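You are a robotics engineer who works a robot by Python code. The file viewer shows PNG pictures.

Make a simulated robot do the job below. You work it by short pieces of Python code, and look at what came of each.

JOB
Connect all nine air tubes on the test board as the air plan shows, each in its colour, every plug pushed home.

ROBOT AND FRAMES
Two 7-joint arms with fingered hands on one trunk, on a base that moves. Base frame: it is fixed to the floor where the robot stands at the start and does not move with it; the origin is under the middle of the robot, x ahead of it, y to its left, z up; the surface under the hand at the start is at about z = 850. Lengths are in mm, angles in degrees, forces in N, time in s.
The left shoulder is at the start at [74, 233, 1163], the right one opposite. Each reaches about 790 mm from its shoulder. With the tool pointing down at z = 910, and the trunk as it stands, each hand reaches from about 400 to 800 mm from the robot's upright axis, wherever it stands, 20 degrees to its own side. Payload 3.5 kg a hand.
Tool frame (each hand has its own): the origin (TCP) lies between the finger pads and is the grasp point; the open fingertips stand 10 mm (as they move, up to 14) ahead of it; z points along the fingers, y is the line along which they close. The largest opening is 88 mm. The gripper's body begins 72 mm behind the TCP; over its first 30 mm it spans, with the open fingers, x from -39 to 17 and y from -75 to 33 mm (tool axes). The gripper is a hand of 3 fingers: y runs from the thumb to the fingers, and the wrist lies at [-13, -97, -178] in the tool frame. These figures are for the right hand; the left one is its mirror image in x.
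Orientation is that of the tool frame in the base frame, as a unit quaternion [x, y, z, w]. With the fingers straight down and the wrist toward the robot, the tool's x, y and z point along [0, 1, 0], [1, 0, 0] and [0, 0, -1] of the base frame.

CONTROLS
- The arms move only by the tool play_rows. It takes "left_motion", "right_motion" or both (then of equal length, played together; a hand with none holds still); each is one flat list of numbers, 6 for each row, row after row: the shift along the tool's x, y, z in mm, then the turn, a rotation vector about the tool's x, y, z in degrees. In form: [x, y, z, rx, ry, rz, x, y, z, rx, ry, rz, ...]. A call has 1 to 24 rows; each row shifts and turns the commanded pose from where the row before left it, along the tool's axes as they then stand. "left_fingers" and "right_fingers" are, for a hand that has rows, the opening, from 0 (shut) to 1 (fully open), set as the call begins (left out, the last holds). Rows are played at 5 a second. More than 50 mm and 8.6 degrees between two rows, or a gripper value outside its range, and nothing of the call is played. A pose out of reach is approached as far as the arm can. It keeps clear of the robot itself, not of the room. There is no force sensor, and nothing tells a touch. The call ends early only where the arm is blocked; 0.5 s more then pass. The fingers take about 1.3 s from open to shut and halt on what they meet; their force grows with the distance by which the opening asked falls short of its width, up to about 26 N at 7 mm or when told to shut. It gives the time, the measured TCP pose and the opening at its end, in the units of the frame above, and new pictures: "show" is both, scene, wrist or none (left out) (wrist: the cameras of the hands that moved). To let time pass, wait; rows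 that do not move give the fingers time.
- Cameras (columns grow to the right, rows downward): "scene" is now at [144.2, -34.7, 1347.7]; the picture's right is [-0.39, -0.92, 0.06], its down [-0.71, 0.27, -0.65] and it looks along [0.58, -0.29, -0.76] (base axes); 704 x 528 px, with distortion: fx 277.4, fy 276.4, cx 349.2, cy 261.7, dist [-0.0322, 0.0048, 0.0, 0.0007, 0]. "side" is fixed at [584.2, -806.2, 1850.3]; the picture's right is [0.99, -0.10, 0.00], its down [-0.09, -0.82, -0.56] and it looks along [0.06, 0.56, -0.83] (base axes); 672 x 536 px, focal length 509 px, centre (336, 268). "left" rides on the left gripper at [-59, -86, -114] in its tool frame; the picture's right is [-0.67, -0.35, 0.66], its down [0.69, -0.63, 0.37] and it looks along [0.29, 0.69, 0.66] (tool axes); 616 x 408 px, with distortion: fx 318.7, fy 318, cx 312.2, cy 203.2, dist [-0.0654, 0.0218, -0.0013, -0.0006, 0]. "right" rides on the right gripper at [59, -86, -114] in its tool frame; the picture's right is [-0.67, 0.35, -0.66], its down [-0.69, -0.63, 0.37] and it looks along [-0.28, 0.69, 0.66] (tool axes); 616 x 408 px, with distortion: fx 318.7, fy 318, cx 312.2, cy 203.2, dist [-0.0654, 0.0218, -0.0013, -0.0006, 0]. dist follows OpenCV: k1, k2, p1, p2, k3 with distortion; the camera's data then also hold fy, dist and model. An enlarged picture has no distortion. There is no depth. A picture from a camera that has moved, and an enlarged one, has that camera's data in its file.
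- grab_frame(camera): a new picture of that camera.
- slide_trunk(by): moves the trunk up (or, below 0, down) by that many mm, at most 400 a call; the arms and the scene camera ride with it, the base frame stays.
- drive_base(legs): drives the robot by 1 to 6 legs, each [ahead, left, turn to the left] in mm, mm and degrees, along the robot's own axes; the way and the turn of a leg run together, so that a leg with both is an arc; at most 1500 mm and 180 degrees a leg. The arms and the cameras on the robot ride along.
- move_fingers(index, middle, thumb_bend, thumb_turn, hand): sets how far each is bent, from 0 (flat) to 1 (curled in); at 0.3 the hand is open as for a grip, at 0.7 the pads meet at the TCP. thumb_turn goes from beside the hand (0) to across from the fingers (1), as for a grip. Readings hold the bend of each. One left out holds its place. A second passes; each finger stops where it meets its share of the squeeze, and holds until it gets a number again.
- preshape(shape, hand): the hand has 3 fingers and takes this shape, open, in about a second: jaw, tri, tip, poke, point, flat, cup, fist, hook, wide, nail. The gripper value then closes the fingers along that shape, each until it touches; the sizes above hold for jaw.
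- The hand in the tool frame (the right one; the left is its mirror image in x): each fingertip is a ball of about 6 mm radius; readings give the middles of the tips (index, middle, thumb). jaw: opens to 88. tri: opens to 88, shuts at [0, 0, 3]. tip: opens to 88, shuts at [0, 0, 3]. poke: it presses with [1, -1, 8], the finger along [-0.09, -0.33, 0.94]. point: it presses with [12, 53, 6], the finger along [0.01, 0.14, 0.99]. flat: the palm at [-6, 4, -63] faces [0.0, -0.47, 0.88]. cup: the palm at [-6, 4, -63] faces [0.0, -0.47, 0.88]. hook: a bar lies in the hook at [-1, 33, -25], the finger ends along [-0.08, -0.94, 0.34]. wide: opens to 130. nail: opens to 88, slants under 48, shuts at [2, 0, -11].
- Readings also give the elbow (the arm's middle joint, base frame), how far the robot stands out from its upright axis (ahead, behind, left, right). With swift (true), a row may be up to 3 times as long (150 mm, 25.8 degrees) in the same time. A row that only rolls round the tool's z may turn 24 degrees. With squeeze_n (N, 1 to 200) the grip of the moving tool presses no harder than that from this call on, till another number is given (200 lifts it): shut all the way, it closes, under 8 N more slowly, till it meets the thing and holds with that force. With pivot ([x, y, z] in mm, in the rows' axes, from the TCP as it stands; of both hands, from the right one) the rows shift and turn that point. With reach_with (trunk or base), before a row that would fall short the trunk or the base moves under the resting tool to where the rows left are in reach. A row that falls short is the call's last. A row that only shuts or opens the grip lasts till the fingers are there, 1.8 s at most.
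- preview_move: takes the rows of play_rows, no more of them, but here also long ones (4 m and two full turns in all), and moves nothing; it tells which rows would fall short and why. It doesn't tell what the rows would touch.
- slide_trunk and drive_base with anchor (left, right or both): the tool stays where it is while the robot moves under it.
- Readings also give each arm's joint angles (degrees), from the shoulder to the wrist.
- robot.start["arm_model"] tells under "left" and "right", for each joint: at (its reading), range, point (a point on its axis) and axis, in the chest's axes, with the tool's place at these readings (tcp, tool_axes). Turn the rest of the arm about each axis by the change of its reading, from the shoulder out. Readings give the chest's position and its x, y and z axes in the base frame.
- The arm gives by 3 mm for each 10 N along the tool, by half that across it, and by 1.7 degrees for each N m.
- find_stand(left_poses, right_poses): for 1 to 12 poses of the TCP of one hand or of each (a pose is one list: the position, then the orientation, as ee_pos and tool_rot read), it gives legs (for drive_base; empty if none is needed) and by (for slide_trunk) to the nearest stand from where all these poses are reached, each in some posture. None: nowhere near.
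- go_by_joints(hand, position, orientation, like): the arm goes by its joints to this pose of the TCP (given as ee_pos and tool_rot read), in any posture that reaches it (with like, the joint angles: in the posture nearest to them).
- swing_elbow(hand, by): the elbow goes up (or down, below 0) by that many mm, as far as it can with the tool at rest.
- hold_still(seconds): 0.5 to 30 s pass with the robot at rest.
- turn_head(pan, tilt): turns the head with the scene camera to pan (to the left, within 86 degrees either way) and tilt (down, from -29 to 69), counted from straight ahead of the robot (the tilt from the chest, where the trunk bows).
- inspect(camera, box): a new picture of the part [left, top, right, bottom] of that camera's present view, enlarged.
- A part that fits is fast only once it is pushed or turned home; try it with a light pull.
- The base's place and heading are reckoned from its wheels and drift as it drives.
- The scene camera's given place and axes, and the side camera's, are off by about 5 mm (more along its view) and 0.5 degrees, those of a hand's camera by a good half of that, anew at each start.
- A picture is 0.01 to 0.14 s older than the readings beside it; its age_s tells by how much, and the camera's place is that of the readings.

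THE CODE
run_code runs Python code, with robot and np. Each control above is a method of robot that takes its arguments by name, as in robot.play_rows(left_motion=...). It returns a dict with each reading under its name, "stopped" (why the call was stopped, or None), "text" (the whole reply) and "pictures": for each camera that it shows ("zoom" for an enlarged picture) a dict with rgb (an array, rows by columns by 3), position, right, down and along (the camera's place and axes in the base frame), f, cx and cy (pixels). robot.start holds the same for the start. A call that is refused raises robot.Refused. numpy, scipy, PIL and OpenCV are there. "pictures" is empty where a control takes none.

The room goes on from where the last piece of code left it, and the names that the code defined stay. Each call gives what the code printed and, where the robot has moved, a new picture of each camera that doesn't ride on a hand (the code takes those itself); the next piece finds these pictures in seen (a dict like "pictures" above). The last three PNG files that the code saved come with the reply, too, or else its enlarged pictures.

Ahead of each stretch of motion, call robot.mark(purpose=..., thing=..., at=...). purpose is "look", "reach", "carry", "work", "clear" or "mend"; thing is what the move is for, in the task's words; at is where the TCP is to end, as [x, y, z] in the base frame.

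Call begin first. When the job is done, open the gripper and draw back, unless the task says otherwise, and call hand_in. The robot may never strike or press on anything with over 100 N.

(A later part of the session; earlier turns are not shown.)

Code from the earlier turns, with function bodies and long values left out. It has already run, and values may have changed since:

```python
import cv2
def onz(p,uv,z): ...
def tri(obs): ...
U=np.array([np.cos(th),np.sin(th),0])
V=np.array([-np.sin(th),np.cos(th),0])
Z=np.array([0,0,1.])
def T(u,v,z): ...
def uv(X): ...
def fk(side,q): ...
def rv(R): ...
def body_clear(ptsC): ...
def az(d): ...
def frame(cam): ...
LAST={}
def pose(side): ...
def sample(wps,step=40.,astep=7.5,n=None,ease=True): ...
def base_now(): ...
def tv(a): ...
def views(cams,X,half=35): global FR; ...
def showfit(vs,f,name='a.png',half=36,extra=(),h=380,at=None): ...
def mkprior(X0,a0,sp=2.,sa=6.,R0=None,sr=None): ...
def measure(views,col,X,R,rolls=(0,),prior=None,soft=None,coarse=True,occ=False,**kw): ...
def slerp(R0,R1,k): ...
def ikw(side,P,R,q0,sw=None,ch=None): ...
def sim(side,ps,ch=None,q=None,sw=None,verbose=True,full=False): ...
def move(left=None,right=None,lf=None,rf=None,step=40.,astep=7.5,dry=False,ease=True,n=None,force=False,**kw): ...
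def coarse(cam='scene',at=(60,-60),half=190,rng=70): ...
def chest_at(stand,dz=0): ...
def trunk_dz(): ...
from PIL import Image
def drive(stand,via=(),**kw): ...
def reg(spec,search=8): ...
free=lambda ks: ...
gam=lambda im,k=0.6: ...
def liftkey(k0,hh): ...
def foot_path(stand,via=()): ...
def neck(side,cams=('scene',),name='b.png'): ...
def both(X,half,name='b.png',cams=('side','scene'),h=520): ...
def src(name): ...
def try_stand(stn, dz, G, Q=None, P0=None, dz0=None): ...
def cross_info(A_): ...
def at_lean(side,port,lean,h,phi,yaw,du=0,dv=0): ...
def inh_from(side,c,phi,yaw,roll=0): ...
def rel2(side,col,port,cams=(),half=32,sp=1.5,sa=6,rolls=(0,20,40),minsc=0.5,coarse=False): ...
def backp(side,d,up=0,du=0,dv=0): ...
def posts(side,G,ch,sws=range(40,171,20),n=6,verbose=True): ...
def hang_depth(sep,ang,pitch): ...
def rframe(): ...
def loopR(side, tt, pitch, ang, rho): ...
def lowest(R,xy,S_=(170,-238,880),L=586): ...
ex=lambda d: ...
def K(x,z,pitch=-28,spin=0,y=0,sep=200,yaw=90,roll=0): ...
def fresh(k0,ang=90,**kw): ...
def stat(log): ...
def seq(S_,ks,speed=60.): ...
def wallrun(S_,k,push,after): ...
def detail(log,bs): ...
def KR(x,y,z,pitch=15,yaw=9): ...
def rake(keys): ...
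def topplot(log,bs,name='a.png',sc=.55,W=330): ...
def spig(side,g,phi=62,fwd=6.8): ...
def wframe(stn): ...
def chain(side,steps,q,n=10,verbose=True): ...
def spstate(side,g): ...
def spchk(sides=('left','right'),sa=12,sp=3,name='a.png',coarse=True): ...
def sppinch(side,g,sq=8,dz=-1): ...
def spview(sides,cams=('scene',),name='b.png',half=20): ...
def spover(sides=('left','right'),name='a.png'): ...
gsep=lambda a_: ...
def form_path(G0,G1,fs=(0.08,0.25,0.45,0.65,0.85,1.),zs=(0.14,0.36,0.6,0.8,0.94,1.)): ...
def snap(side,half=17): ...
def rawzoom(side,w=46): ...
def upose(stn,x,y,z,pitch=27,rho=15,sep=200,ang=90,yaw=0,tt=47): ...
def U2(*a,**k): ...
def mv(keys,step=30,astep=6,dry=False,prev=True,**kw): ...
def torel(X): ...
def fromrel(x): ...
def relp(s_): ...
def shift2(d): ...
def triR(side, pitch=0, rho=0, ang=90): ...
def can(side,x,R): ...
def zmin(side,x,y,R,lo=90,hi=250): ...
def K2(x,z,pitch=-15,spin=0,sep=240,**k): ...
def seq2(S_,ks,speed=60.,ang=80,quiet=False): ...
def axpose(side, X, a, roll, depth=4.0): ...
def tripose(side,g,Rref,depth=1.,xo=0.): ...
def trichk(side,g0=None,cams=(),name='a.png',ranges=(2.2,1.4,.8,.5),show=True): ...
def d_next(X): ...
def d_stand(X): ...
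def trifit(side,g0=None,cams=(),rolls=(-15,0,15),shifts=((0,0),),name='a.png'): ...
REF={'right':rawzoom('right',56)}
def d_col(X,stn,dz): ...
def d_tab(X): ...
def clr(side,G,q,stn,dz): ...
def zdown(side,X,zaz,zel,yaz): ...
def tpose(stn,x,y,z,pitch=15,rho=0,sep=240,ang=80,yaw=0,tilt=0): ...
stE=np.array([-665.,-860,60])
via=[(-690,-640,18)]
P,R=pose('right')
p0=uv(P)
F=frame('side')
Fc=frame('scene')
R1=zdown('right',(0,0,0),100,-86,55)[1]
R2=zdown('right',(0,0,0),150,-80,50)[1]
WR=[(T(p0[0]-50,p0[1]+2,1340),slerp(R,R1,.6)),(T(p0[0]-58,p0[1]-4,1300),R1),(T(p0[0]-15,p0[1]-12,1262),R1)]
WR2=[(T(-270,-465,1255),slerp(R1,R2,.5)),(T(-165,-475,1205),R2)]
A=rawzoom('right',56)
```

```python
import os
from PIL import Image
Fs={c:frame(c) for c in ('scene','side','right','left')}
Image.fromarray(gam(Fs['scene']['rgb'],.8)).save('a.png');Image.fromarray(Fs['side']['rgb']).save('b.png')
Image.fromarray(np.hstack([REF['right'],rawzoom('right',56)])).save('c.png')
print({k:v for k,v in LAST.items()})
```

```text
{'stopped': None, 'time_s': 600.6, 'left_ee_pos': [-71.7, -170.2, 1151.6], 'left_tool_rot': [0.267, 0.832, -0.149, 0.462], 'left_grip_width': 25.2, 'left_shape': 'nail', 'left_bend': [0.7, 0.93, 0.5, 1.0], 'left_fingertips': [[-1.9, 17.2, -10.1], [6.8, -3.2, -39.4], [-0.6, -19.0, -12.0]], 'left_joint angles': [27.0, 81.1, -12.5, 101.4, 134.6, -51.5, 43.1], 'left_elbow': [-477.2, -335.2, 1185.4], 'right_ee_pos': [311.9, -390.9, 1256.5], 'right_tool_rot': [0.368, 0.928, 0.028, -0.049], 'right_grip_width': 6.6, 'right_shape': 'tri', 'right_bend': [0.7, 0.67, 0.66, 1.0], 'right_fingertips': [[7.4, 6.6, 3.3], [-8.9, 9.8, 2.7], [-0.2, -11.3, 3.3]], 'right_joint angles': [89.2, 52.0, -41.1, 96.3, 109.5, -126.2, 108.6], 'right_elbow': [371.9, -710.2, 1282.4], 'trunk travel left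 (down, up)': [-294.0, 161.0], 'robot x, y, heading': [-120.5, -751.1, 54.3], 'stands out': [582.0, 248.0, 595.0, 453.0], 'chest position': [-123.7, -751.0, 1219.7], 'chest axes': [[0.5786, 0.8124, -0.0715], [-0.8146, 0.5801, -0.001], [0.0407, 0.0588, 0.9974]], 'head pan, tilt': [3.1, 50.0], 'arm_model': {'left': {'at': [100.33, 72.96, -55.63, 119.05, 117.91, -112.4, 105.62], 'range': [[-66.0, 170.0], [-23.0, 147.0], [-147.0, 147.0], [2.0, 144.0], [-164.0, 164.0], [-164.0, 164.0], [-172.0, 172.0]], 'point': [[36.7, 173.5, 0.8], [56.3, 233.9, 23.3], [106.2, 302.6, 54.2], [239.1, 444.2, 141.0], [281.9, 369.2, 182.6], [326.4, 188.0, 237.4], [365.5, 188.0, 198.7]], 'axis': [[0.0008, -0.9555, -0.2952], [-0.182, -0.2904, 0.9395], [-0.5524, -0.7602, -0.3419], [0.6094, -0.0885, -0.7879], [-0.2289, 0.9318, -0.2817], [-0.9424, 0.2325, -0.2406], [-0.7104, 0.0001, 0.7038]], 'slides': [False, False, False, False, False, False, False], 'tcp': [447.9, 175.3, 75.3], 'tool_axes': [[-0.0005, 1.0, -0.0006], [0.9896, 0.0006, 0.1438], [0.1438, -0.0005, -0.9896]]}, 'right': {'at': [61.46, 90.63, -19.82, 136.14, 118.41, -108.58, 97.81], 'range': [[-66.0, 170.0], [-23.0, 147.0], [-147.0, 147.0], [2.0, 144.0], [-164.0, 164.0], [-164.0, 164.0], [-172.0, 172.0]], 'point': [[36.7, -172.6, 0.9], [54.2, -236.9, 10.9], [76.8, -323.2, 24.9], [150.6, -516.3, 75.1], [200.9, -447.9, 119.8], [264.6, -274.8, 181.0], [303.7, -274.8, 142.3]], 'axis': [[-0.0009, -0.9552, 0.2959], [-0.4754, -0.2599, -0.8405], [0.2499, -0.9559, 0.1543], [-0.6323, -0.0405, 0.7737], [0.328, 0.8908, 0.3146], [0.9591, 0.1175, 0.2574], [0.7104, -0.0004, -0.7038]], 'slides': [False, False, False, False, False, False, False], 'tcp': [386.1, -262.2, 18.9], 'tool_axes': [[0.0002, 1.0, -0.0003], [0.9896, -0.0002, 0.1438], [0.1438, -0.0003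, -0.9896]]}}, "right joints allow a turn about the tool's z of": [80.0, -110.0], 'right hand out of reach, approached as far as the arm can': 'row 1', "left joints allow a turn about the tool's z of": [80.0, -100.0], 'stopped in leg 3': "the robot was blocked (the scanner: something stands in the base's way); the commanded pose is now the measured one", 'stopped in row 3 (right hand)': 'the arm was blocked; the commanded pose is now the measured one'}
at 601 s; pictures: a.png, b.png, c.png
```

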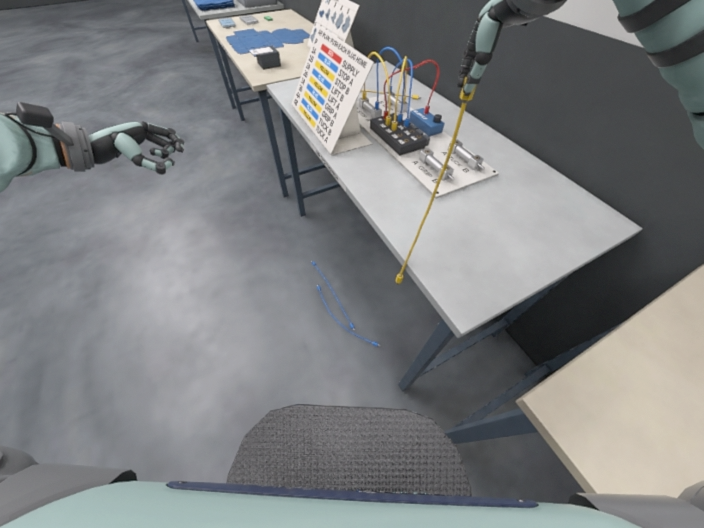

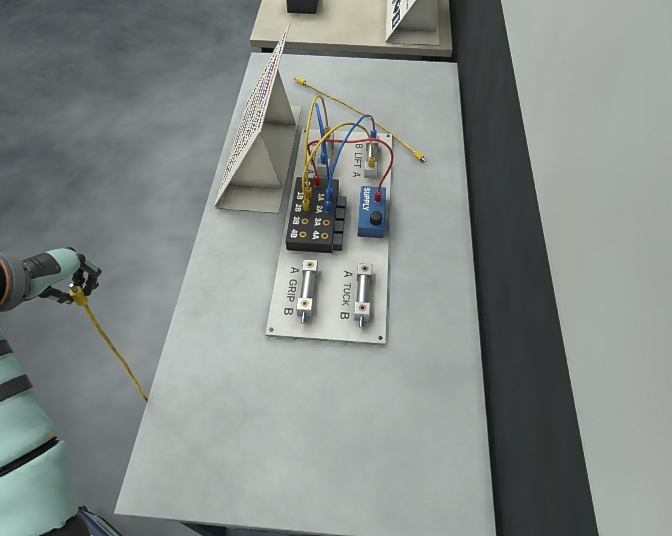

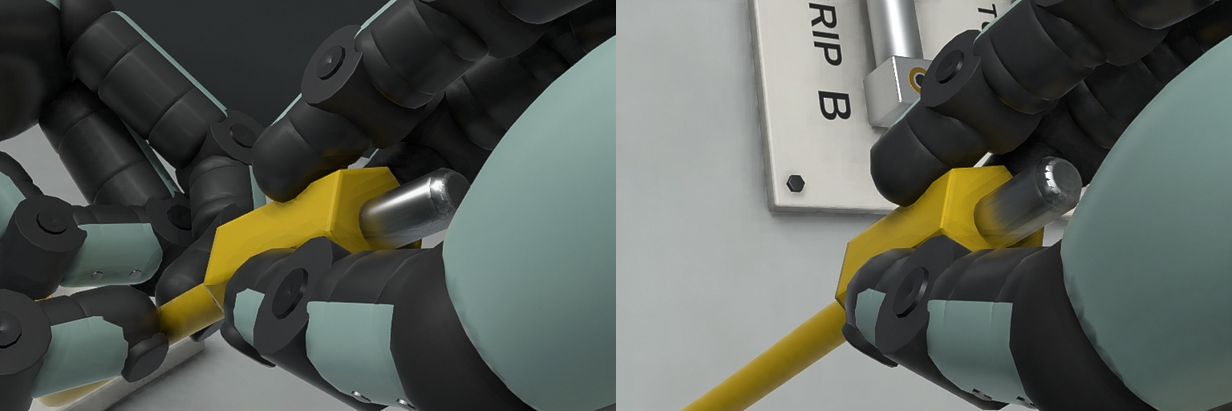

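```python
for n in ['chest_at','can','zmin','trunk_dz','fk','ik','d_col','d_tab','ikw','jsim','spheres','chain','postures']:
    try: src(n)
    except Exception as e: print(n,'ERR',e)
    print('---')
pc,Rc=chest_at((0,0,0),-221);print(pc,Rc)
q=np.array([0,0,0,2,0,0,0.]);print(fk('right',q)[2])
```

```text
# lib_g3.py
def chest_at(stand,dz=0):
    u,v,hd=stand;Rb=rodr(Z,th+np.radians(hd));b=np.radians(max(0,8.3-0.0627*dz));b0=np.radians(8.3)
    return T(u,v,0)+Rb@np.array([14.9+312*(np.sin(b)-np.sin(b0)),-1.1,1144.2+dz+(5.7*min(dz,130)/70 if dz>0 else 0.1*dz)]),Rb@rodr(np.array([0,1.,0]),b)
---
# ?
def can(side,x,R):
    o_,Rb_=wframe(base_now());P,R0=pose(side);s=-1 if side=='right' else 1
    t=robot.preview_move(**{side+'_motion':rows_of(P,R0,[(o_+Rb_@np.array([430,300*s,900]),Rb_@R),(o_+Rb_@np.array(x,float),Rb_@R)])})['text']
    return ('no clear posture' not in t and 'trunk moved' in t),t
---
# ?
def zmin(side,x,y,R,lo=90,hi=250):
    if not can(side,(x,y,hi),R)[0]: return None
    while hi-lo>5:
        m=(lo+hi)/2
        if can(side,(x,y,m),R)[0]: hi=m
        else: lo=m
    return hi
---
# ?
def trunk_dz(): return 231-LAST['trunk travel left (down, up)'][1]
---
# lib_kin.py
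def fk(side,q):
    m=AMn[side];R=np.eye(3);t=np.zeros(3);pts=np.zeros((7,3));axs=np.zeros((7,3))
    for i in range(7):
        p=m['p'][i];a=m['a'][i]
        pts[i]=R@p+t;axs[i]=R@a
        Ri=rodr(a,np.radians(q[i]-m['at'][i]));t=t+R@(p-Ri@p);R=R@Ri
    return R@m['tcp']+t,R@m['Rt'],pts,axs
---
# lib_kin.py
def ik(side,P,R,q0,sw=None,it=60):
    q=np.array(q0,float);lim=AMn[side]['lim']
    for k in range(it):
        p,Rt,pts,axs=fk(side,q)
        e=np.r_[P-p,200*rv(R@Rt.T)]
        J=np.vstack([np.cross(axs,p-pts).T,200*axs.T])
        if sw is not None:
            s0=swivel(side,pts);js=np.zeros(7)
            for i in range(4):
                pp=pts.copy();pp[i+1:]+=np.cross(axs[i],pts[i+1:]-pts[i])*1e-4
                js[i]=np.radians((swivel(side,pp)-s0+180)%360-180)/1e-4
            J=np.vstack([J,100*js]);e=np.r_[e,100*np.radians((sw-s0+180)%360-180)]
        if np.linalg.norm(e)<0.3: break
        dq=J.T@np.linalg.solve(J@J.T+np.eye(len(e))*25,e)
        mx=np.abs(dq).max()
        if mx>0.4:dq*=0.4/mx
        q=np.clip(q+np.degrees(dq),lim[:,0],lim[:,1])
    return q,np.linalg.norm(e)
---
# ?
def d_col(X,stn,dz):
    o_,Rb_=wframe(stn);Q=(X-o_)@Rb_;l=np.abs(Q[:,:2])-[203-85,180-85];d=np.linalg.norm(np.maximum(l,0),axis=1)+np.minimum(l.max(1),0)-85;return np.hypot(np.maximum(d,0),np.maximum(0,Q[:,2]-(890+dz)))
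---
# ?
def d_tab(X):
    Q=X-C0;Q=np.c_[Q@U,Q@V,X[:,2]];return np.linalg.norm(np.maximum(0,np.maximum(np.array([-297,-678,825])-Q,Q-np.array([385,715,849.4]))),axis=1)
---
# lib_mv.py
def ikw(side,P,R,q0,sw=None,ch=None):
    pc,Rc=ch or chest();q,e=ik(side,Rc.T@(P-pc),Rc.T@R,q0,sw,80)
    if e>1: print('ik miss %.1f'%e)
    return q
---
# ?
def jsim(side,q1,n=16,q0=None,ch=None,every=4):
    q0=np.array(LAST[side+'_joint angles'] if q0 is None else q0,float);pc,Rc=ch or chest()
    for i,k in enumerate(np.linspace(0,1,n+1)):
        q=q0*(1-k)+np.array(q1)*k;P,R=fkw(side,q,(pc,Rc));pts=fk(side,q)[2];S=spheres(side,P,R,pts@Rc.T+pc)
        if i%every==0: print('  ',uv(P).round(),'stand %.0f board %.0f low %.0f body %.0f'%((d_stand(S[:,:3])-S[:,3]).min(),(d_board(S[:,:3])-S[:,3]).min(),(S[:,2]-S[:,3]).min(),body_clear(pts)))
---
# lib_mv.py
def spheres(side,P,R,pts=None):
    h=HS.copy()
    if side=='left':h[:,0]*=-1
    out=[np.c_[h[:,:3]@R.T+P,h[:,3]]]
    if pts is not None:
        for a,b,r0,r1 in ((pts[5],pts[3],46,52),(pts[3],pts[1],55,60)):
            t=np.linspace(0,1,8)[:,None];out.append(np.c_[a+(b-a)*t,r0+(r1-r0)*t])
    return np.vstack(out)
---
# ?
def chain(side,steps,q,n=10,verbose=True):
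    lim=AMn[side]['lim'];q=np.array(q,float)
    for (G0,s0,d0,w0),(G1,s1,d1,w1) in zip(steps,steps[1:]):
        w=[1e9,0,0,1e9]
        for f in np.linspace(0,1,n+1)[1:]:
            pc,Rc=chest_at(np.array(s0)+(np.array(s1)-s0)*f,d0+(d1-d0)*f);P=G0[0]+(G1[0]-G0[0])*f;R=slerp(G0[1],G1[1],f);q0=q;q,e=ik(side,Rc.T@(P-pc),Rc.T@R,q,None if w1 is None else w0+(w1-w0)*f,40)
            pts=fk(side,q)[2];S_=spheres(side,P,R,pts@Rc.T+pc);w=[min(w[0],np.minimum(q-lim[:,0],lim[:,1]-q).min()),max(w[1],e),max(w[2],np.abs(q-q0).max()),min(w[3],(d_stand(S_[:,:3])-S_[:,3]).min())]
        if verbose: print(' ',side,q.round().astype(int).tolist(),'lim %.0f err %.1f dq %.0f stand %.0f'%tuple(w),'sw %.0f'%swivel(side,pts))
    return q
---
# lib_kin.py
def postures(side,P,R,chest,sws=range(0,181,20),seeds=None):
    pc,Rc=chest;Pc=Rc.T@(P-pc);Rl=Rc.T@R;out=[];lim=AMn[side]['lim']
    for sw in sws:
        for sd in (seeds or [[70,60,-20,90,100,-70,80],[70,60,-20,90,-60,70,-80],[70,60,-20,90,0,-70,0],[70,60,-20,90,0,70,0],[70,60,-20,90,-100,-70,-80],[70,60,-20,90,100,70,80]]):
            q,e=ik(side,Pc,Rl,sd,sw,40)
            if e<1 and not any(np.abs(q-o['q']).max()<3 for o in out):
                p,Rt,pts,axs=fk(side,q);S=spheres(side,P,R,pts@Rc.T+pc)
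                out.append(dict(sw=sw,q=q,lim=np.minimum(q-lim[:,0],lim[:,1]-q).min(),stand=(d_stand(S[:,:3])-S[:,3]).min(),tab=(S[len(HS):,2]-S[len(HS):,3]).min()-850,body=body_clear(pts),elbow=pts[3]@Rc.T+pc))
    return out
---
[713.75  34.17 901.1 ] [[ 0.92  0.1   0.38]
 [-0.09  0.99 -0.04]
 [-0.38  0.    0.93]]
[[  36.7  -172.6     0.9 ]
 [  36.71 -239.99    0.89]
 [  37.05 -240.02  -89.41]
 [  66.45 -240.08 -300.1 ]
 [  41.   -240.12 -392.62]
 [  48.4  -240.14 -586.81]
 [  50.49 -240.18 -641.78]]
at 601 s; pictures: none, as the robot has not moved
```

```python
from scipy.optimize import minimize
def edge_rod(d,h,tilt=None,l3=1.8e6,mp=150.,th0=None):
    # x toward the robot; hand hex at (-d,h) ; edge at (0,0); tube of 44 segs
    n=44;L=np.r_[19,np.full(n,10.),19];w=np.r_[0,5,np.full(n-1,10.),5,mp]
    def pts(t): return np.array([-d,h])+np.vstack([[0,0],np.cumsum(np.c_[np.sin(t),-np.cos(t)]*L[:,None],0)])
    def E(t):
        x=pts(t);e=0.5*l3/10*np.sum(np.diff(t)**2)+w@x[:,1]
        if tilt is not None: e+=1e7*(t[0]-np.radians(tilt))**2
        i=np.searchsorted(x[:,0],0)
        if 0<i<len(x):
            f=-x[i-1,0]/(x[i,0]-x[i-1,0]);y=x[i-1,1]+f*(x[i,1]-x[i-1,1]);e+=200*min(0,y-3)**2
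        e+=200*(np.minimum(0,x[:,1]-3)[x[:,0]<0]**2).sum();return e/1e4
    t=minimize(E,np.linspace(.1,1.3,n+2) if th0 is None else th0,method='L-BFGS-B',options=dict(maxiter=3000,maxfun=300000)).x;x=pts(t)
    print('d',d,'h',h,'hand tilt %.0f'%np.degrees(t[0]),'moment/w %.0f'%(l3/10*(t[2]-t[1])),'hex',x[-1].round(),'el %.0f'%(np.degrees(t[-1])-90));return t,x
for d,h,tl in [(27,400,3),(130,385,10),(130,350,10),(200,345,10),(200,345,None),(240,300,10),(240,300,None),(280,250,10),(280,250,None),(250,280,20)]:
    edge_rod(d,h,tl)
```

```text
d 27 h 400 hand tilt 3 moment/w 90 hex [  4. -77.] el -87
d 130 h 385 hand tilt 10 moment/w 2436 hex [ 22. -67.] el -74
d 130 h 350 hand tilt 10 moment/w 3826 hex [  27. -100.] el -78
d 200 h 345 hand tilt 10 moment/w 6693 hex [ 36. -65.] el -64
d 200 h 345 hand tilt 23 moment/w 574 hex [ 34. -70.] el -67
d 240 h 300 hand tilt 10 moment/w 9966 hex [ 49. -69.] el -59
d 240 h 300 hand tilt 31 moment/w 767 hex [ 45. -80.] el -65
d 280 h 250 hand tilt 10 moment/w 12657 hex [ 61. -61.] el -50
d 280 h 250 hand tilt 39 moment/w 988 hex [ 56. -83.] el -61
d 250 h 280 hand tilt 20 moment/w 6720 hex [ 53. -81.] el -62
at 601 s; pictures: none, as the robot has not moved
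```

```python
for d,h,tl in [(220,370,None),(260,330,None),(260,330,20),(300,290,None),(300,290,25),(320,260,None),(320,260,30),(350,220,None),(350,220,35),(380,170,None),(380,170,45),(400,120,None)]:
    for mp in (60,200):edge_rod(d,h,tl,mp=mp)
```

```text
d 220 h 370 hand tilt 17 moment/w 607 hex [ 30. -28.] el -45
d 220 h 370 hand tilt 23 moment/w 544 hex [ 24. -38.] el -60
d 260 h 330 hand tilt 16 moment/w 832 hex [ 35. -14.] el -26
d 260 h 330 hand tilt 29 moment/w 702 hex [ 33. -44.] el -56
d 260 h 330 hand tilt 20 moment/w 913 hex [ 39. -24.] el -34
d 260 h 330 hand tilt 20 moment/w 4405 hex [ 34. -40.] el -53
d 300 h 290 hand tilt 7 moment/w 952 hex [-7.  3.] el -0
d 300 h 290 hand tilt 34 moment/w 892 hex [ 39. -40.] el -49
d 300 h 290 hand tilt 25 moment/w -2937 hex [29. -1.] el -7
d 300 h 290 hand tilt 25 moment/w 4301 hex [ 39. -35.] el -46
d 320 h 260 hand tilt 10 moment/w 1248 hex [3. 3.] el -0
d 320 h 260 hand tilt 37 moment/w 1031 hex [ 45. -41.] el -47
d 320 h 260 hand tilt 30 moment/w -2185 hex [38. -5.] el -11
d 320 h 260 hand tilt 30 moment/w 3370 hex [ 44. -35.] el -43
d 350 h 220 hand tilt 16 moment/w 1684 hex [11.  3.] el -0
d 350 h 220 hand tilt 17 moment/w 1652 hex [12.  2.] el -2
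d 350 h 220 hand tilt 35 moment/w -4466 hex [29.  2.] el -2
d 350 h 220 hand tilt 35 moment/w 363 hex [ 44. -17.] el -26
d 380 h 170 hand tilt 27 moment/w 2199 hex [24.  2.] el -1
d 380 h 170 hand tilt 29 moment/w 2084 hex [26. -0.] el -6
d 380 h 170 hand tilt 45 moment/w -4178 hex [36.  1.] el -3
d 380 h 170 hand tilt 45 moment/w -2853 hex [38. -5.] el -11
d 400 h 120 hand tilt 41 moment/w 2522 hex [39.  1.] el -3
d 400 h 120 hand tilt 43 moment/w 2249 hex [40. -6.] el -13
at 601 s; pictures: none, as the robot has not moved
```

```python
st=base_now();dz0=trunk_dz();print(st,dz0)
W1=zdown('right',(-160,-500,1232),160,-78,55);W2=zdown('right',(-60,-545,1170),158,-68,62);W3=zdown('right',(15,-585,1092),158,-61,66)
move(right=[W1,W2,W3],dry=True)
for dz in (-80,-30,20,71):
    q=chain('right',[(pose('right'),st,dz0,None),(W1,st,dz0,None),(W2,st,dz0,None),(W3,st,dz0,None),(W3,st,dz,None)],LAST['right_joint angles'],verbose=False);pc,Rc=chest_at(st,dz);print(dz,q.round(),uv(fk('right',q)[2][3]@Rc.T+pc).round(),clr('right',W3,q,st,dz))
Xp=T(-332,-465,838)
for el in (-15,-35):
    a=az(158)*np.cos(np.radians(el))+Z*np.sin(np.radians(el))
    for dz in (-80,-30,30):
        for roll in (0,30,60):
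            G=axpose('left',Xp,a,roll);ps=posts('left',G,chest_at(st,dz),sws=range(0,121,20),verbose=False);ps=[p for p in ps if p['body']>0]
            ps=sorted(ps,key=lambda p:-p['lim'])
            print(el,dz,roll,[(p['sw'],p['q'].round().astype(int).tolist(),round(p['lim']),clr('left',G,p['q'],st,dz)) for p in ps[:2]])
```

```text
[-663.94 -865.93   60.04] 70.0
sim right rows 11 stand 207 table 244 board 337 lim 39 body 253 err 0.0 dq 9 (part 15) q [  51.   58.   -0.   53.  113. -102.   24.] sw 38
-80 [  74.   73.   -5.   57.  130. -121.   46.] [-109. -860. 1072.] (367, 232, 112)
-30 [  64.   68.   -2.   58.  124. -114.   40.] [-118. -873. 1095.] (345, 244, 148)
20 [  57.   62.   -1.   56.  118. -107.   32.] [-131. -881. 1123.] (323, 244, 176)
71 [  53.   57.   -1.   51.  111. -101.   23.] [-148. -883. 1158.] (301, 244, 211)
-15 -80 0 [(60, [43, 27, -59, 96, 87, 30, 34], 48, (99, 36, 311)), (80, [57, 33, -76, 96, -64, -48, -121], 48, (123, 36, 311))]
-15 -80 30 [(80, [59, 38, -72, 104, -33, -32, -131], 40, (136, 34, 318)), (100, [74, 40, -92, 104, 120, 46, 51], 40, (147, 34, 318))]
-15 -80 60 [(100, [77, 44, -88, 105, -22, -20, -104], 39, (183, 37, 330)), (120, [94, 42, -108, 105, 123, 32, 98], 39, (185, 37, 330))]
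-15 -30 0 [(100, [65, 27, -97, 81, -58, -67, -98], 50, (124, 36, 311)), (100, [65, 27, -97, 81, 85, 67, 45], 50, (124, 36, 311))]
-15 -30 30 [(80, [54, 32, -76, 91, 109, 28, 55], 53, (123, 34, 318)), (80, [54, 32, -76, 91, -57, -28, -110], 53, (123, 34, 318))]
-15 -30 60 [(100, [71, 38, -91, 93, -53, -17, -77], 51, (167, 37, 330)), (100, [71, 38, -91, 93, 118, 17, 94], 46, (167, 37, 330))]
-15 30 0 [(80, [48, 15, -83, 55, 59, 57, 66], 38, (75, 36, 311)), (80, [48, 15, -83, 55, -90, -57, -83], 38, (75, 36, 311))]
-15 30 30 [(100, [61, 24, -98, 71, -68, -44, -74], 47, (116, 34, 318)), (100, [61, 24, -98, 71, 89, 44, 84], 47, (116, 34, 318))]
-15 30 60 [(100, [64, 28, -94, 74, -94, -20, -37], 51, (144, 37, 330)), (60, [42, 23, -58, 74, 114, -14, 82], 46, (100, 37, 330))]
-35 -80 0 [(100, [68, 23, -98, 80, 75, 86, 50], 46, (128, 34, 310)), (100, [68, 23, -97, 80, -55, -86, -80], 46, (128, 34, 310))]
-35 -80 30 [(80, [56, 31, -77, 91, -76, -44, -78], 53, (125, 29, 319)), (80, [56, 31, -77, 91, 82, 44, 80], 53, (125, 29, 319))]
-35 -80 60 [(80, [57, 36, -72, 94, -100, -18, -41], 50, (151, 30, 333)), (100, [72, 38, -91, 94, -79, -36, -41], 50, (167, 30, 333))]
-35 -30 0 [(80, [52, 14, -83, 59, 56, 75, 66], 37, (82, 34, 310)), (80, [52, 14, -83, 59, -81, -75, -71], 37, (82, 34, 310))]
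-35 -30 30 [(100, [64, 24, -98, 75, 77, 63, 89], 47, (124, 29, 319)), (100, [64, 24, -98, 75, -68, -63, -57], 47, (124, 29, 319))]
-35 -30 60 [(100, [66, 31, -94, 79, -92, -41, -25], 53, (151, 30, 333)), (80, [54, 29, -75, 79, -121, -27, -17], 43, (134, 30, 333))]
-35 30 0 []
-35 30 30 [(80, [48, 11, -83, 46, -101, -59, -36], 34, (62, 29, 319)), (80, [48, 11, -83, 46, 47, 59, 112], 34, (62, 29, 319))]
-35 30 60 [(100, [58, 18, -97, 53, -105, -51, -4], 41, (111, 30, 333)), (120, [66, 16, -115, 53, -81, -61, -4], 32, (120, 30, 333))]
at 601 s; pictures: none, as the robot has not moved
```

```python
robot.mark(purpose='mend',thing='yellow tube: draw its far plug up to the bench edge for the left hand',at=[float(v) for v in W3[0]])
r=move(right=[W1,W2,W3],step=22,astep=4)
Fs={c:frame(c) for c in ('scene','side')}
vs=views(['scene','side'],T(-320,-480,840),110)
Image.fromarray(np.hstack([cv2.resize(gam(p['rgb'],.8),(660,500)) for p in vs])).save('a.png')
Image.fromarray(np.hstack([REF['right'],rawzoom('right',56)])).save('c.png')
```

```text
right t 605.9 at [  15.87 -585.08 1092.2 ] miss [ 0.86 -0.16  0.2 ] 0.34 deg grip 6.3 q [  50   58    1   55  113 -103   26] elbow [-147. -885. 1148.]
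at 606 s; pictures: scene, side, a.png, c.png
```

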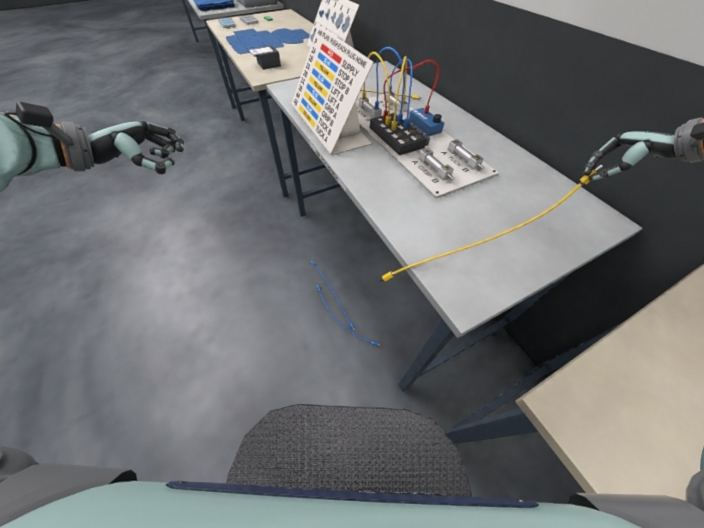

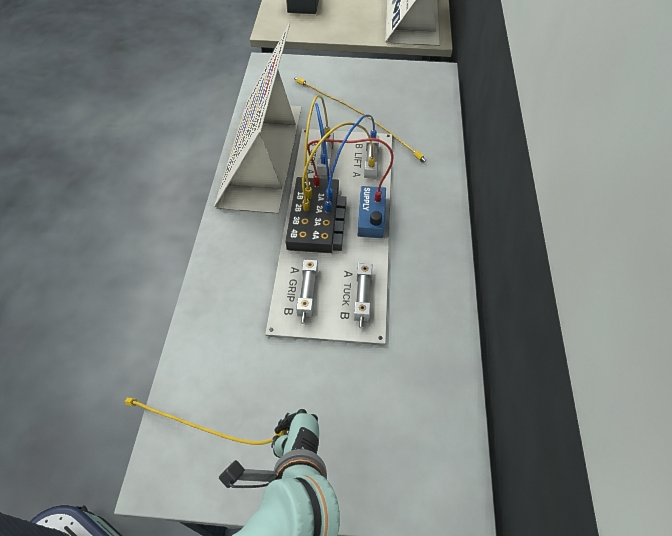

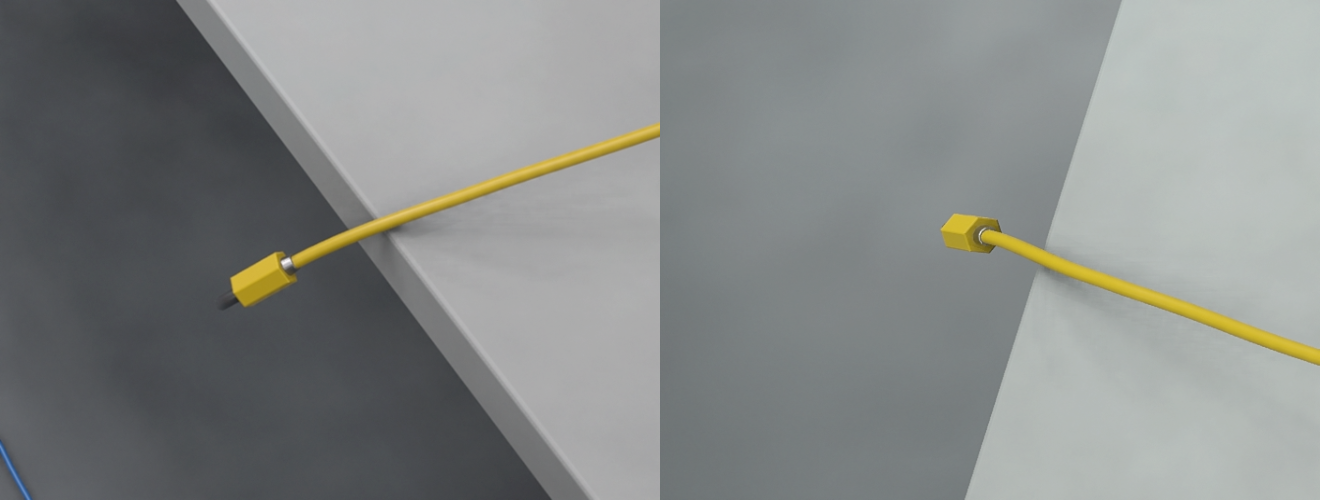

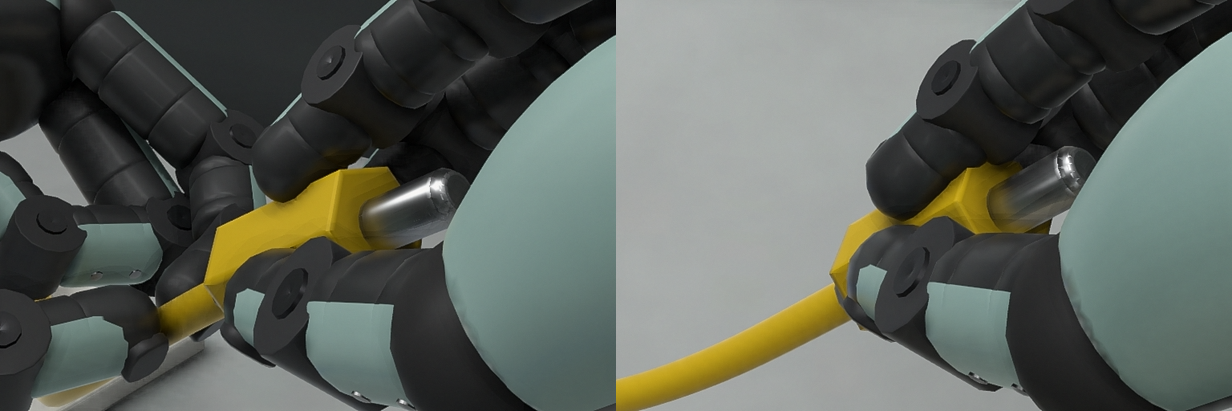

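```python
g=trifit('right',rolls=(-30,-15,0,15),shifts=((0,0),(-2,0),(-2,-2)),name='a.png')
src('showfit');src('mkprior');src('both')
vs=views(['scene','side'],T(-340,-470,835),40)
print([(p['rgb'].shape) for p in vs])
Image.fromarray(np.hstack([cv2.resize(gam(p['rgb'],.8),(660,500)) for p in vs])).save('b.png')
print(LAST['right_bend'],LAST['right_fingertips'])
```

```text
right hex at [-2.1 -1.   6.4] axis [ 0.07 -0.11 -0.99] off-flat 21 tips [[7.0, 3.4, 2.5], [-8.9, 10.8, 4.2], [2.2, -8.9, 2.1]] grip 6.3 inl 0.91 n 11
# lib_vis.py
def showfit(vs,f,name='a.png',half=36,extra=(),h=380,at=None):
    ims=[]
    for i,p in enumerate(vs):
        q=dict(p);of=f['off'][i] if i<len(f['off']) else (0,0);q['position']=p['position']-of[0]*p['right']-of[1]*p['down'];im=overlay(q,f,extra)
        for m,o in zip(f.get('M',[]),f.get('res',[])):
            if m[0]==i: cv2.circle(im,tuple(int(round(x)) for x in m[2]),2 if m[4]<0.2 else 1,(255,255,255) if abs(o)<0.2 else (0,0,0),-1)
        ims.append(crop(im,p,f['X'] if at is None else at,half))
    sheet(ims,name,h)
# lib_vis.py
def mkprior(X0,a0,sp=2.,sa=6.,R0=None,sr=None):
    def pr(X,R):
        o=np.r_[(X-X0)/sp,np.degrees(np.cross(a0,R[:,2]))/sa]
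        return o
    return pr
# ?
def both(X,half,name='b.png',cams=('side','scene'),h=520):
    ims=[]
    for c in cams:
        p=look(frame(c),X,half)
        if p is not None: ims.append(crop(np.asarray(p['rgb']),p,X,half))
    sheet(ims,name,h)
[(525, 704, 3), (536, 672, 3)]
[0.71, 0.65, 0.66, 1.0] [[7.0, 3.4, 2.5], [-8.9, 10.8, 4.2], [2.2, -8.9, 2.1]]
at 606 s; pictures: a.png, b.png
```

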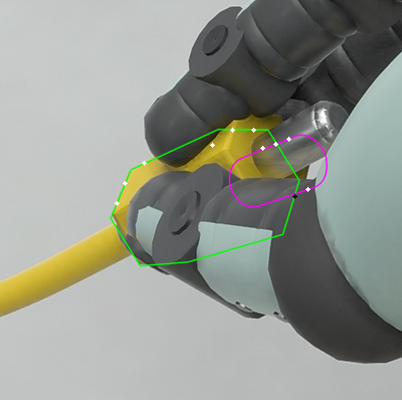

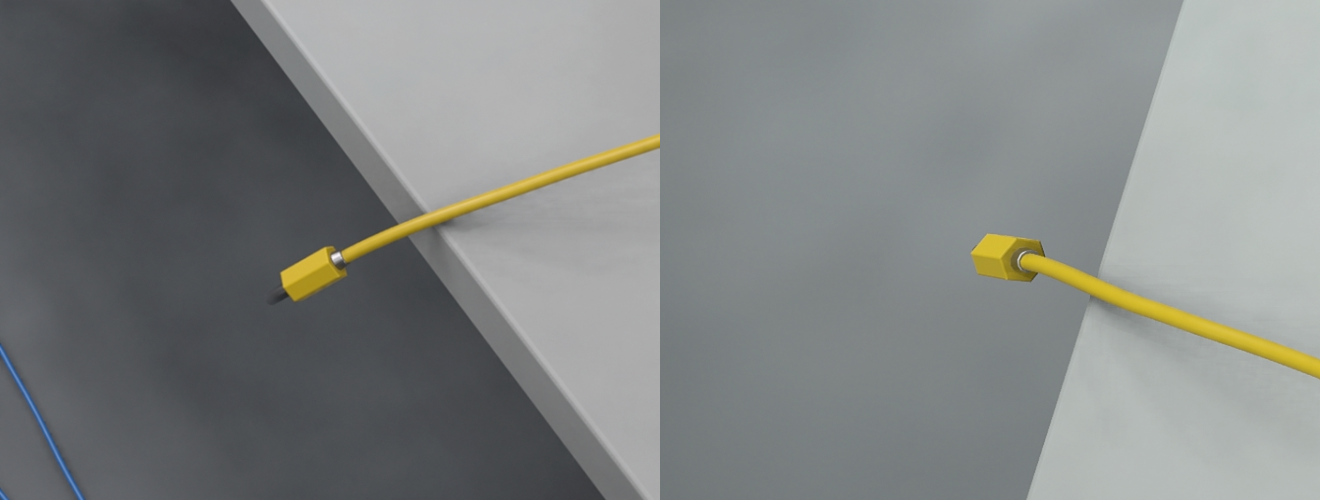

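```python
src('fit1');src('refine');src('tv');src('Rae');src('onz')
def ray(p,px):
    d=p['along']+p['right']*(px[0]-p['cx'])/p['f']+p['down']*(px[1]-p['cy'])/p['f'];return p['position'],d/np.linalg.norm(d)
def tri2(rs):
    A=sum(np.eye(3)-np.outer(d,d) for o,d in rs);b=sum((np.eye(3)-np.outer(d,d))@o for o,d in rs);X=np.linalg.solve(A,b);return X,[float(np.linalg.norm(np.cross(X-o,d)).round(1)) for o,d in rs]
sc=lambda p,x,y:(x*p['rgb'].shape[1]/660,y*p['rgb'].shape[0]/500)
Xc,e=tri2([ray(vs[0],sc(vs[0],312,273)),ray(vs[1],sc(vs[1],1006-660,257))]);print(uv(Xc),e)
Xk,e=tri2([ray(vs[0],sc(vs[0],343,256)),ray(vs[1],sc(vs[1],1028-660,262))]);print(uv(Xk),e,tv(*(Xc-Xk)) if 0 else ((Xc-Xk)@U,(Xc-Xk)@V,(Xc-Xk)[2]))
```

```text
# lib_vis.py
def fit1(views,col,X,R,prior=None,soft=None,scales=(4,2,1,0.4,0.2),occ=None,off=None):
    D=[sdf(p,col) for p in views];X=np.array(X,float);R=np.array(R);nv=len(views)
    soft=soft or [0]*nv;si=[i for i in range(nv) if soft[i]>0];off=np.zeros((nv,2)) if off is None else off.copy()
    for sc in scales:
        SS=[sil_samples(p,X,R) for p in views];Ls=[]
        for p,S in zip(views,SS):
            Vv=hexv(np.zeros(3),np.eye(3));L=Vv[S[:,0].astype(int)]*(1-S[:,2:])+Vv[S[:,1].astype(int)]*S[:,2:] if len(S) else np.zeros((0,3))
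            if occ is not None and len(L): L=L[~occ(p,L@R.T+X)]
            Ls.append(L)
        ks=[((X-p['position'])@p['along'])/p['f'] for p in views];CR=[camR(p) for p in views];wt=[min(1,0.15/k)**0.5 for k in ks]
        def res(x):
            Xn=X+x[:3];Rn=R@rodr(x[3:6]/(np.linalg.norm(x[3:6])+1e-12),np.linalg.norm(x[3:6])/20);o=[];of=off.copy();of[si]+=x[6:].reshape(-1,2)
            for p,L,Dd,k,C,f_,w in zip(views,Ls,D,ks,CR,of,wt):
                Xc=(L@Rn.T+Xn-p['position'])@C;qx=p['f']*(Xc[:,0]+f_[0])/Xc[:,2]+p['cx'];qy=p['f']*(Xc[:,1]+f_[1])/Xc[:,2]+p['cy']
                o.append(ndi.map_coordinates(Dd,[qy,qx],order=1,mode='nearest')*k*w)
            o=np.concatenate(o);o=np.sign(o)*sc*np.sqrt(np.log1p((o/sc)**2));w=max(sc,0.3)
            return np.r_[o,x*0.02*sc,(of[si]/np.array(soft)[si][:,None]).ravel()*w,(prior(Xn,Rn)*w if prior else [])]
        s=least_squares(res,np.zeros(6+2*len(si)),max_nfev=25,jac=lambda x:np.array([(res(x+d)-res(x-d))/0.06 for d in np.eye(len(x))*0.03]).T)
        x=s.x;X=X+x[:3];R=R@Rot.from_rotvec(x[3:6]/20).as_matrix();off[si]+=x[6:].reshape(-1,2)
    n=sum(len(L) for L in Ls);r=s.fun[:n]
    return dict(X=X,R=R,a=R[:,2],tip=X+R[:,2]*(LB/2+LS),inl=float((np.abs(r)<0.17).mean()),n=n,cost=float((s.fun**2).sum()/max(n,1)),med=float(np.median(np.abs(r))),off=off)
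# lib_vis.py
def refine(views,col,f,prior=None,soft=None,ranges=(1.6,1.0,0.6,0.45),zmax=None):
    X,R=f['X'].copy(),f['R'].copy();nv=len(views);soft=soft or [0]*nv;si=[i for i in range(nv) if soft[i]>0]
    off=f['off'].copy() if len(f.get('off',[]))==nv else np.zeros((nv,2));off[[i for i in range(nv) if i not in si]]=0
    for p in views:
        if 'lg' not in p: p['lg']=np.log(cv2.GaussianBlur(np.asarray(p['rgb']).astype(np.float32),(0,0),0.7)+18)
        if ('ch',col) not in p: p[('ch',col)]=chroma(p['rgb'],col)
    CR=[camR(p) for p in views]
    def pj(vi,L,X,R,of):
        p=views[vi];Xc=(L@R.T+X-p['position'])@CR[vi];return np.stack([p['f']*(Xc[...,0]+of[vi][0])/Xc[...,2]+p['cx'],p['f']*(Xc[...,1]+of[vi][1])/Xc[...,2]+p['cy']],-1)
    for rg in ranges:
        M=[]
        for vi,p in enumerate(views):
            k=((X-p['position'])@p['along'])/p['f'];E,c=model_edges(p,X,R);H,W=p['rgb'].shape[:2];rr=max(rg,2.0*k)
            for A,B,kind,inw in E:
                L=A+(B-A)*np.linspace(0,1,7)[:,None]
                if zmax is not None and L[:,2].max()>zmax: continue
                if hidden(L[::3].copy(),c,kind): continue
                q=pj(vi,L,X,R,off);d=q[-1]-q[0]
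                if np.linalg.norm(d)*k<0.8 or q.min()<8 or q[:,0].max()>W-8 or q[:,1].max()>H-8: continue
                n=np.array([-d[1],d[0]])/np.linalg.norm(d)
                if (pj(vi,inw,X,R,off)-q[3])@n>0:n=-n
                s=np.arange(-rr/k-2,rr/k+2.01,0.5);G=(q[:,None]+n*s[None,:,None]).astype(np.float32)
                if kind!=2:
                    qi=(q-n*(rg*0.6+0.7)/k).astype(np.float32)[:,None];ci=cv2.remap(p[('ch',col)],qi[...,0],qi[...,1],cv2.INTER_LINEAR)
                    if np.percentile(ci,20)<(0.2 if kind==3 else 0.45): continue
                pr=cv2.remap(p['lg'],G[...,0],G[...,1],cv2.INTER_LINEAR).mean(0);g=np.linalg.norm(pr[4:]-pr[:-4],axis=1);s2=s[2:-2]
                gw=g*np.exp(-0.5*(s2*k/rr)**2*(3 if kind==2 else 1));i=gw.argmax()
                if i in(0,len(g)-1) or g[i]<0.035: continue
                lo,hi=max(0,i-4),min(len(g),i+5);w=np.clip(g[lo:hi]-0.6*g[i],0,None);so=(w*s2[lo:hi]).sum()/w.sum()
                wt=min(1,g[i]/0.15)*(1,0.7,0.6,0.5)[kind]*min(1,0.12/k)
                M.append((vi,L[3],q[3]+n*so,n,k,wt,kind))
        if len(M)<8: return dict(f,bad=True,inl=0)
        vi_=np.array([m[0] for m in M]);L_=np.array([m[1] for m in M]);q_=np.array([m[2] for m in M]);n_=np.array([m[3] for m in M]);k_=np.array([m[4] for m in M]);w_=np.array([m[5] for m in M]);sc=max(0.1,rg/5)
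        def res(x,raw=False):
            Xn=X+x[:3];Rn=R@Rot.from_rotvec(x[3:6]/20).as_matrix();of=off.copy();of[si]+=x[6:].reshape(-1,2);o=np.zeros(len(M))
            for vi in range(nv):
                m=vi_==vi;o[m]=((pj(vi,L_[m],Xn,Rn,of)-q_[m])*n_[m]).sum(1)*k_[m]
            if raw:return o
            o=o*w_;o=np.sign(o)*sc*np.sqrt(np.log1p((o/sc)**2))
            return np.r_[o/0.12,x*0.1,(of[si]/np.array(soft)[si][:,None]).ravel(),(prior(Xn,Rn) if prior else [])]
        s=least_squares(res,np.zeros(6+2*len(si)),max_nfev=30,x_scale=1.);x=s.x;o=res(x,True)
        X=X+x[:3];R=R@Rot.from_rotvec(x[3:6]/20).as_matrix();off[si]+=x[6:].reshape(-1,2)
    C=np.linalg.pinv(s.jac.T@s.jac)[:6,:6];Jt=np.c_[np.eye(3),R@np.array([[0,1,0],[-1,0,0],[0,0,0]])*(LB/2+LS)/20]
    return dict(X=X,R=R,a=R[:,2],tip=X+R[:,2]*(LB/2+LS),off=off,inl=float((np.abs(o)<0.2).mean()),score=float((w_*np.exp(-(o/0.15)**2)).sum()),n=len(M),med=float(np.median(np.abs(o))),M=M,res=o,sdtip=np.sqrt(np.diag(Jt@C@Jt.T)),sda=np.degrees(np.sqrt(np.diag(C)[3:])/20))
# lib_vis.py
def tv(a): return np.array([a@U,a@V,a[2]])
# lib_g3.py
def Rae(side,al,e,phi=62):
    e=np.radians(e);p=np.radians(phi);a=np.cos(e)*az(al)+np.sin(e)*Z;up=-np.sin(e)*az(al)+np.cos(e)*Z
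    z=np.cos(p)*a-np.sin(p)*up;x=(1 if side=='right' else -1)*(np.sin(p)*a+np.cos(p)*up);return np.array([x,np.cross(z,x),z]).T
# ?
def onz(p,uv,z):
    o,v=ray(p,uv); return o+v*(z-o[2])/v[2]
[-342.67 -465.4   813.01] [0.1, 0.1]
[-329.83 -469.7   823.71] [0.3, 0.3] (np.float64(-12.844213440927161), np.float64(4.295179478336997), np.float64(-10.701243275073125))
at 606 s; pictures: none, as the robot has not moved
```

```python
import subprocess,re
txt=[open(f).read() for f in os.listdir('.') if f.endswith('.py')]
for t_ in txt:
    m=re.search(r'^def ray\(.*?(?=^def |\Z)',t_,re.S|re.M)
    if m: print(m.group(0));exec(m.group(0))
a0=(Xc-Xk)/np.linalg.norm(Xc-Xk);e1=np.cross(Z,a0);e1/=np.linalg.norm(e1);R0=np.array([e1,np.cross(a0,e1),a0]).T
g2=measure(vs,'y',Xc,R0,rolls=(0,20,40),prior=mkprior(Xc,a0,3,8),soft=[0,1.5]);print(uv(g2['X']),tv(g2['a']),g2['inl'],g2['n']);showfit(vs,g2,'a.png',half=36)
ns=[g2['R']@[np.cos(t),np.sin(t),0] for t in np.radians(np.arange(30,390,60))]
for roll in range(0,121,15):
    G=axpose('left',g2['X'],g2['a'],roll);print(roll,'off flat %.0f'%np.degrees(np.arccos(max(n@G[1][:,1] for n in ns))))
for dz in (-100,-50,0):
    for roll in (45,60,75,90,105,120):
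        G=axpose('left',g2['X'],g2['a'],roll);ps=posts('left',G,chest_at(st,dz),sws=range(40,141,20),verbose=False);ps=[p for p in ps if p['body']>0 and p['q'][4]>0]
        ps=sorted(ps,key=lambda p:-p['lim'])
        print(dz,roll,[(p['sw'],p['q'].round().astype(int).tolist(),clr('left',G,p['q'],st,dz)[:2]) for p in ps[:3]])
```

```text
[-342.08 -465.39  812.32] [-0.72  0.24 -0.65] 0.5616438356164384 73
0 off flat 26
15 off flat 19
30 off flat 4
45 off flat 11
60 off flat 26
75 off flat 19
90 off flat 4
105 off flat 11
120 off flat 26
-100 45 [(80, [55, 33, -76, 94, 78, 41, 97], (126, 50)), (60, [42, 27, -59, 93, 64, 23, 108], (102, 50)), (100, [70, 34, -95, 94, 84, 59, 93], (140, 50))]
-100 60 [(100, [70, 37, -93, 95, 80, 47, 116], (154, 52)), (80, [56, 36, -73, 95, 70, 29, 123], (140, 52)), (120, [85, 34, -112, 94, 86, 65, 113], (161, 52))]
-100 75 [(40, [34, 20, -37, 92, 124, -28, 88], (91, 54)), (120, [85, 37, -110, 93, 76, 56, 139], (180, 54)), (100, [71, 39, -91, 93, 67, 38, 146], (172, 54))]
-100 90 [(40, [37, 20, -35, 88, 129, -42, 104], (100, 55)), (80, [58, 37, -69, 89, 9, 27, -149], (171, 55)), (140, [98, 31, -128, 89, 71, 70, 159], (202, 55))]
-100 105 [(40, [40, 19, -33, 83, 138, -56, 116], (102, 57)), (100, [72, 39, -88, 84, 22, 45, -150], (203, 57)), (60, [48, 29, -50, 83, 159, -44, 99], (149, 57))]
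-100 120 [(100, [73, 36, -88, 76, 7, 58, -132], (210, 58)), (120, [85, 34, -108, 76, 28, 67, -148], (224, 58)), (40, [44, 18, -32, 75, 147, -70, 128], (103, 58))]
-50 45 [(100, [64, 27, -97, 77, 74, 61, 105], (128, 50)), (80, [52, 26, -79, 77, 62, 46, 112], (112, 50)), (60, [41, 22, -62, 77, 40, 32, 127], (87, 50))]
-50 60 [(100, [64, 30, -95, 79, 67, 51, 128], (142, 52)), (120, [76, 26, -113, 79, 78, 67, 122], (150, 52)), (80, [52, 29, -77, 79, 50, 36, 139], (125, 52))]
-50 75 [(120, [77, 28, -112, 77, 67, 60, 147], (166, 54)), (40, [34, 16, -40, 76, 146, -35, 66], (74, 54)), (140, [87, 22, -130, 77, 77, 76, 142], (169, 54))]
-50 90 [(40, [36, 16, -37, 72, 144, -48, 88], (79, 55)), (80, [54, 30, -73, 73, 4, 39, -154], (148, 55)), (140, [87, 23, -129, 73, 64, 74, 164], (184, 55))]
-50 105 [(100, [67, 29, -91, 66, 14, 56, -151], (174, 57)), (40, [40, 15, -36, 65, 148, -63, 104], (80, 57)), (120, [77, 27, -110, 66, 35, 65, -164], (188, 57))]
-50 120 [(100, [67, 25, -90, 56, 1, 71, -135], (170, 58)), (120, [76, 24, -109, 56, 20, 77, -147], (186, 58)), (140, [84, 19, -127, 56, 36, 87, -157], (192, 58))]
0 45 [(80, [48, 16, -82, 55, 46, 55, 125], (82, 50)), (100, [57, 16, -99, 55, 63, 66, 118], (96, 50)), (60, [40, 13, -64, 55, 24, 46, 137], (60, 50))]
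0 60 [(100, [58, 19, -97, 57, 54, 58, 140], (111, 52)), (120, [67, 17, -115, 57, 69, 70, 134], (120, 52)), (80, [49, 19, -79, 57, 34, 48, 150], (96, 52))]
0 75 [(140, [75, 13, -131, 55, 71, 77, 152], (135, 54)), (120, [67, 18, -114, 56, 57, 66, 157], (132, 54)), (100, [59, 20, -95, 56, 39, 55, 165], (123, 54))]
0 90 [(40, [39, 10, -39, 49, 158, -60, 75], (51, 55)), (100, [60, 19, -94, 50, 22, 60, -170], (126, 55))]
0 105 [(100, [60, 15, -93, 39, 5, 73, -151], (113, 57)), (120, [66, 14, -111, 39, 25, 78, -159], (125, 57)), (140, [72, 10, -130, 38, 43, 86, -166], (130, 57))]
0 120 []
at 606 s; pictures: a.png
```

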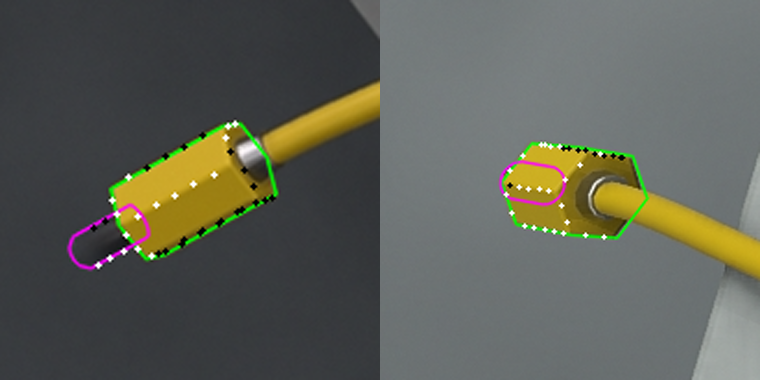

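```python
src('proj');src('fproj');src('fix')
def ray(p,px):
    x,y=(px[0]-p['cx'])/p['f'],(px[1]-p['cy'])/(p.get('fy') or p['f'])
    if p.get('dist') is not None and np.any(p['dist']):
        x,y=cv2.undistortPoints(np.array([[[x,y]]],float),np.eye(3),np.array(p['dist'],float))[0,0]
    d=p['along']+p['right']*x+p['down']*y;return p['position'],d/np.linalg.norm(d)
print(Fs['scene'].keys())
Gr=tripose('left',g2,axpose('left',g2['X'],g2['a'],90)[1],depth=1.);Gp=(Gr[0]+g2['a']*50,Gr[1])
dz=-90
for sw in (30,40,50):
    q=ikw('left',*Gp,[37,20,-35,88,129,-42,104],sw,chest_at(st,dz));print(sw,q.round(),clr('left',Gp,q,st,dz),body_clear(fk('left',q)[2]).round())
    q2=ikw('left',*Gr,q,sw,chest_at(st,dz));print('   ',q2.round(),clr('left',Gr,q2,st,dz))
UU=tpose(st,560,-150,1110,pitch=5,rho=0,yaw=-15)
print(uv(UU['left'][0]),uv(UU['right'][0]))
q=ikw('left',*Gr,[37,20,-35,88,129,-42,104],40,chest_at(st,dz))
mid=(T(-335,-420,960),slerp(Gr[1],UU['left'][1],.5));print(tv(mid[1][:,2]),tv(mid[1][:,1]),np.degrees(np.linalg.norm(rv(Gr[1].T@UU['left'][1]))))
chain('left',[(Gr,st,dz,40),(mid,st,dz,50),(UU['left'],st,dz,60)],q)
```

```text
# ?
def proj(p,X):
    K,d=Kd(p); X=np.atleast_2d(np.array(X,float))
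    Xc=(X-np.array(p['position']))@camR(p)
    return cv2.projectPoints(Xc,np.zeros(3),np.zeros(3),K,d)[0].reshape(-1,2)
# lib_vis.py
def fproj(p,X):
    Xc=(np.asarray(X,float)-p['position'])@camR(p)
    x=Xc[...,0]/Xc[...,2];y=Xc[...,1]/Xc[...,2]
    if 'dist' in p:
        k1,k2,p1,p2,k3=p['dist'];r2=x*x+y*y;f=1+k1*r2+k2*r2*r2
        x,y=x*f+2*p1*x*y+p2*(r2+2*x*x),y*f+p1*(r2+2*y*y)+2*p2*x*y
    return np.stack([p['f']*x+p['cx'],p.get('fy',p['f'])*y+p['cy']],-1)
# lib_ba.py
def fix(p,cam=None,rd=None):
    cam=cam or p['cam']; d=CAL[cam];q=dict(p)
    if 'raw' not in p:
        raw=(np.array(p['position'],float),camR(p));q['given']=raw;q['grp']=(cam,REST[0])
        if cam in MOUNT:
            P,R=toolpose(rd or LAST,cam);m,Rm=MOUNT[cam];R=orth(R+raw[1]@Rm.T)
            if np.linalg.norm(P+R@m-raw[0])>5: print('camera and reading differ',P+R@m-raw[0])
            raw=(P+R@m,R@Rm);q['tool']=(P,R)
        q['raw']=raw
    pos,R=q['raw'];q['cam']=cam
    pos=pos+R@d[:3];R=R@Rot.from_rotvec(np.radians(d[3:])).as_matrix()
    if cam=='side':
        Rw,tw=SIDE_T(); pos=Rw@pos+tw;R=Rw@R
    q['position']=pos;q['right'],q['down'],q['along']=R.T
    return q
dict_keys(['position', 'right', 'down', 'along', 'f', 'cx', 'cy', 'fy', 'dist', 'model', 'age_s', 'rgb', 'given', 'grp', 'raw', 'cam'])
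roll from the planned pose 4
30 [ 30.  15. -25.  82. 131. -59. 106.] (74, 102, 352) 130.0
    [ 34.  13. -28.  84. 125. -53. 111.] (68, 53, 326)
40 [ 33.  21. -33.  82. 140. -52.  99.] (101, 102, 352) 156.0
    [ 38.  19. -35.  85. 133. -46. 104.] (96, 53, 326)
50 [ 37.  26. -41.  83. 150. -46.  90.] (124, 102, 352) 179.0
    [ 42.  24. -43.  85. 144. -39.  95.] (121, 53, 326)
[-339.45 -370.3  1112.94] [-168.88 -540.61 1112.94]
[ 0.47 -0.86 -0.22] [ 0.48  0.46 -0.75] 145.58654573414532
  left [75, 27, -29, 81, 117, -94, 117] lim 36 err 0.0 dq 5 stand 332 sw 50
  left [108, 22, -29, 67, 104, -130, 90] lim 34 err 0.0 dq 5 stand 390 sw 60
at 606 s; pictures: none, as the robot has not moved
```

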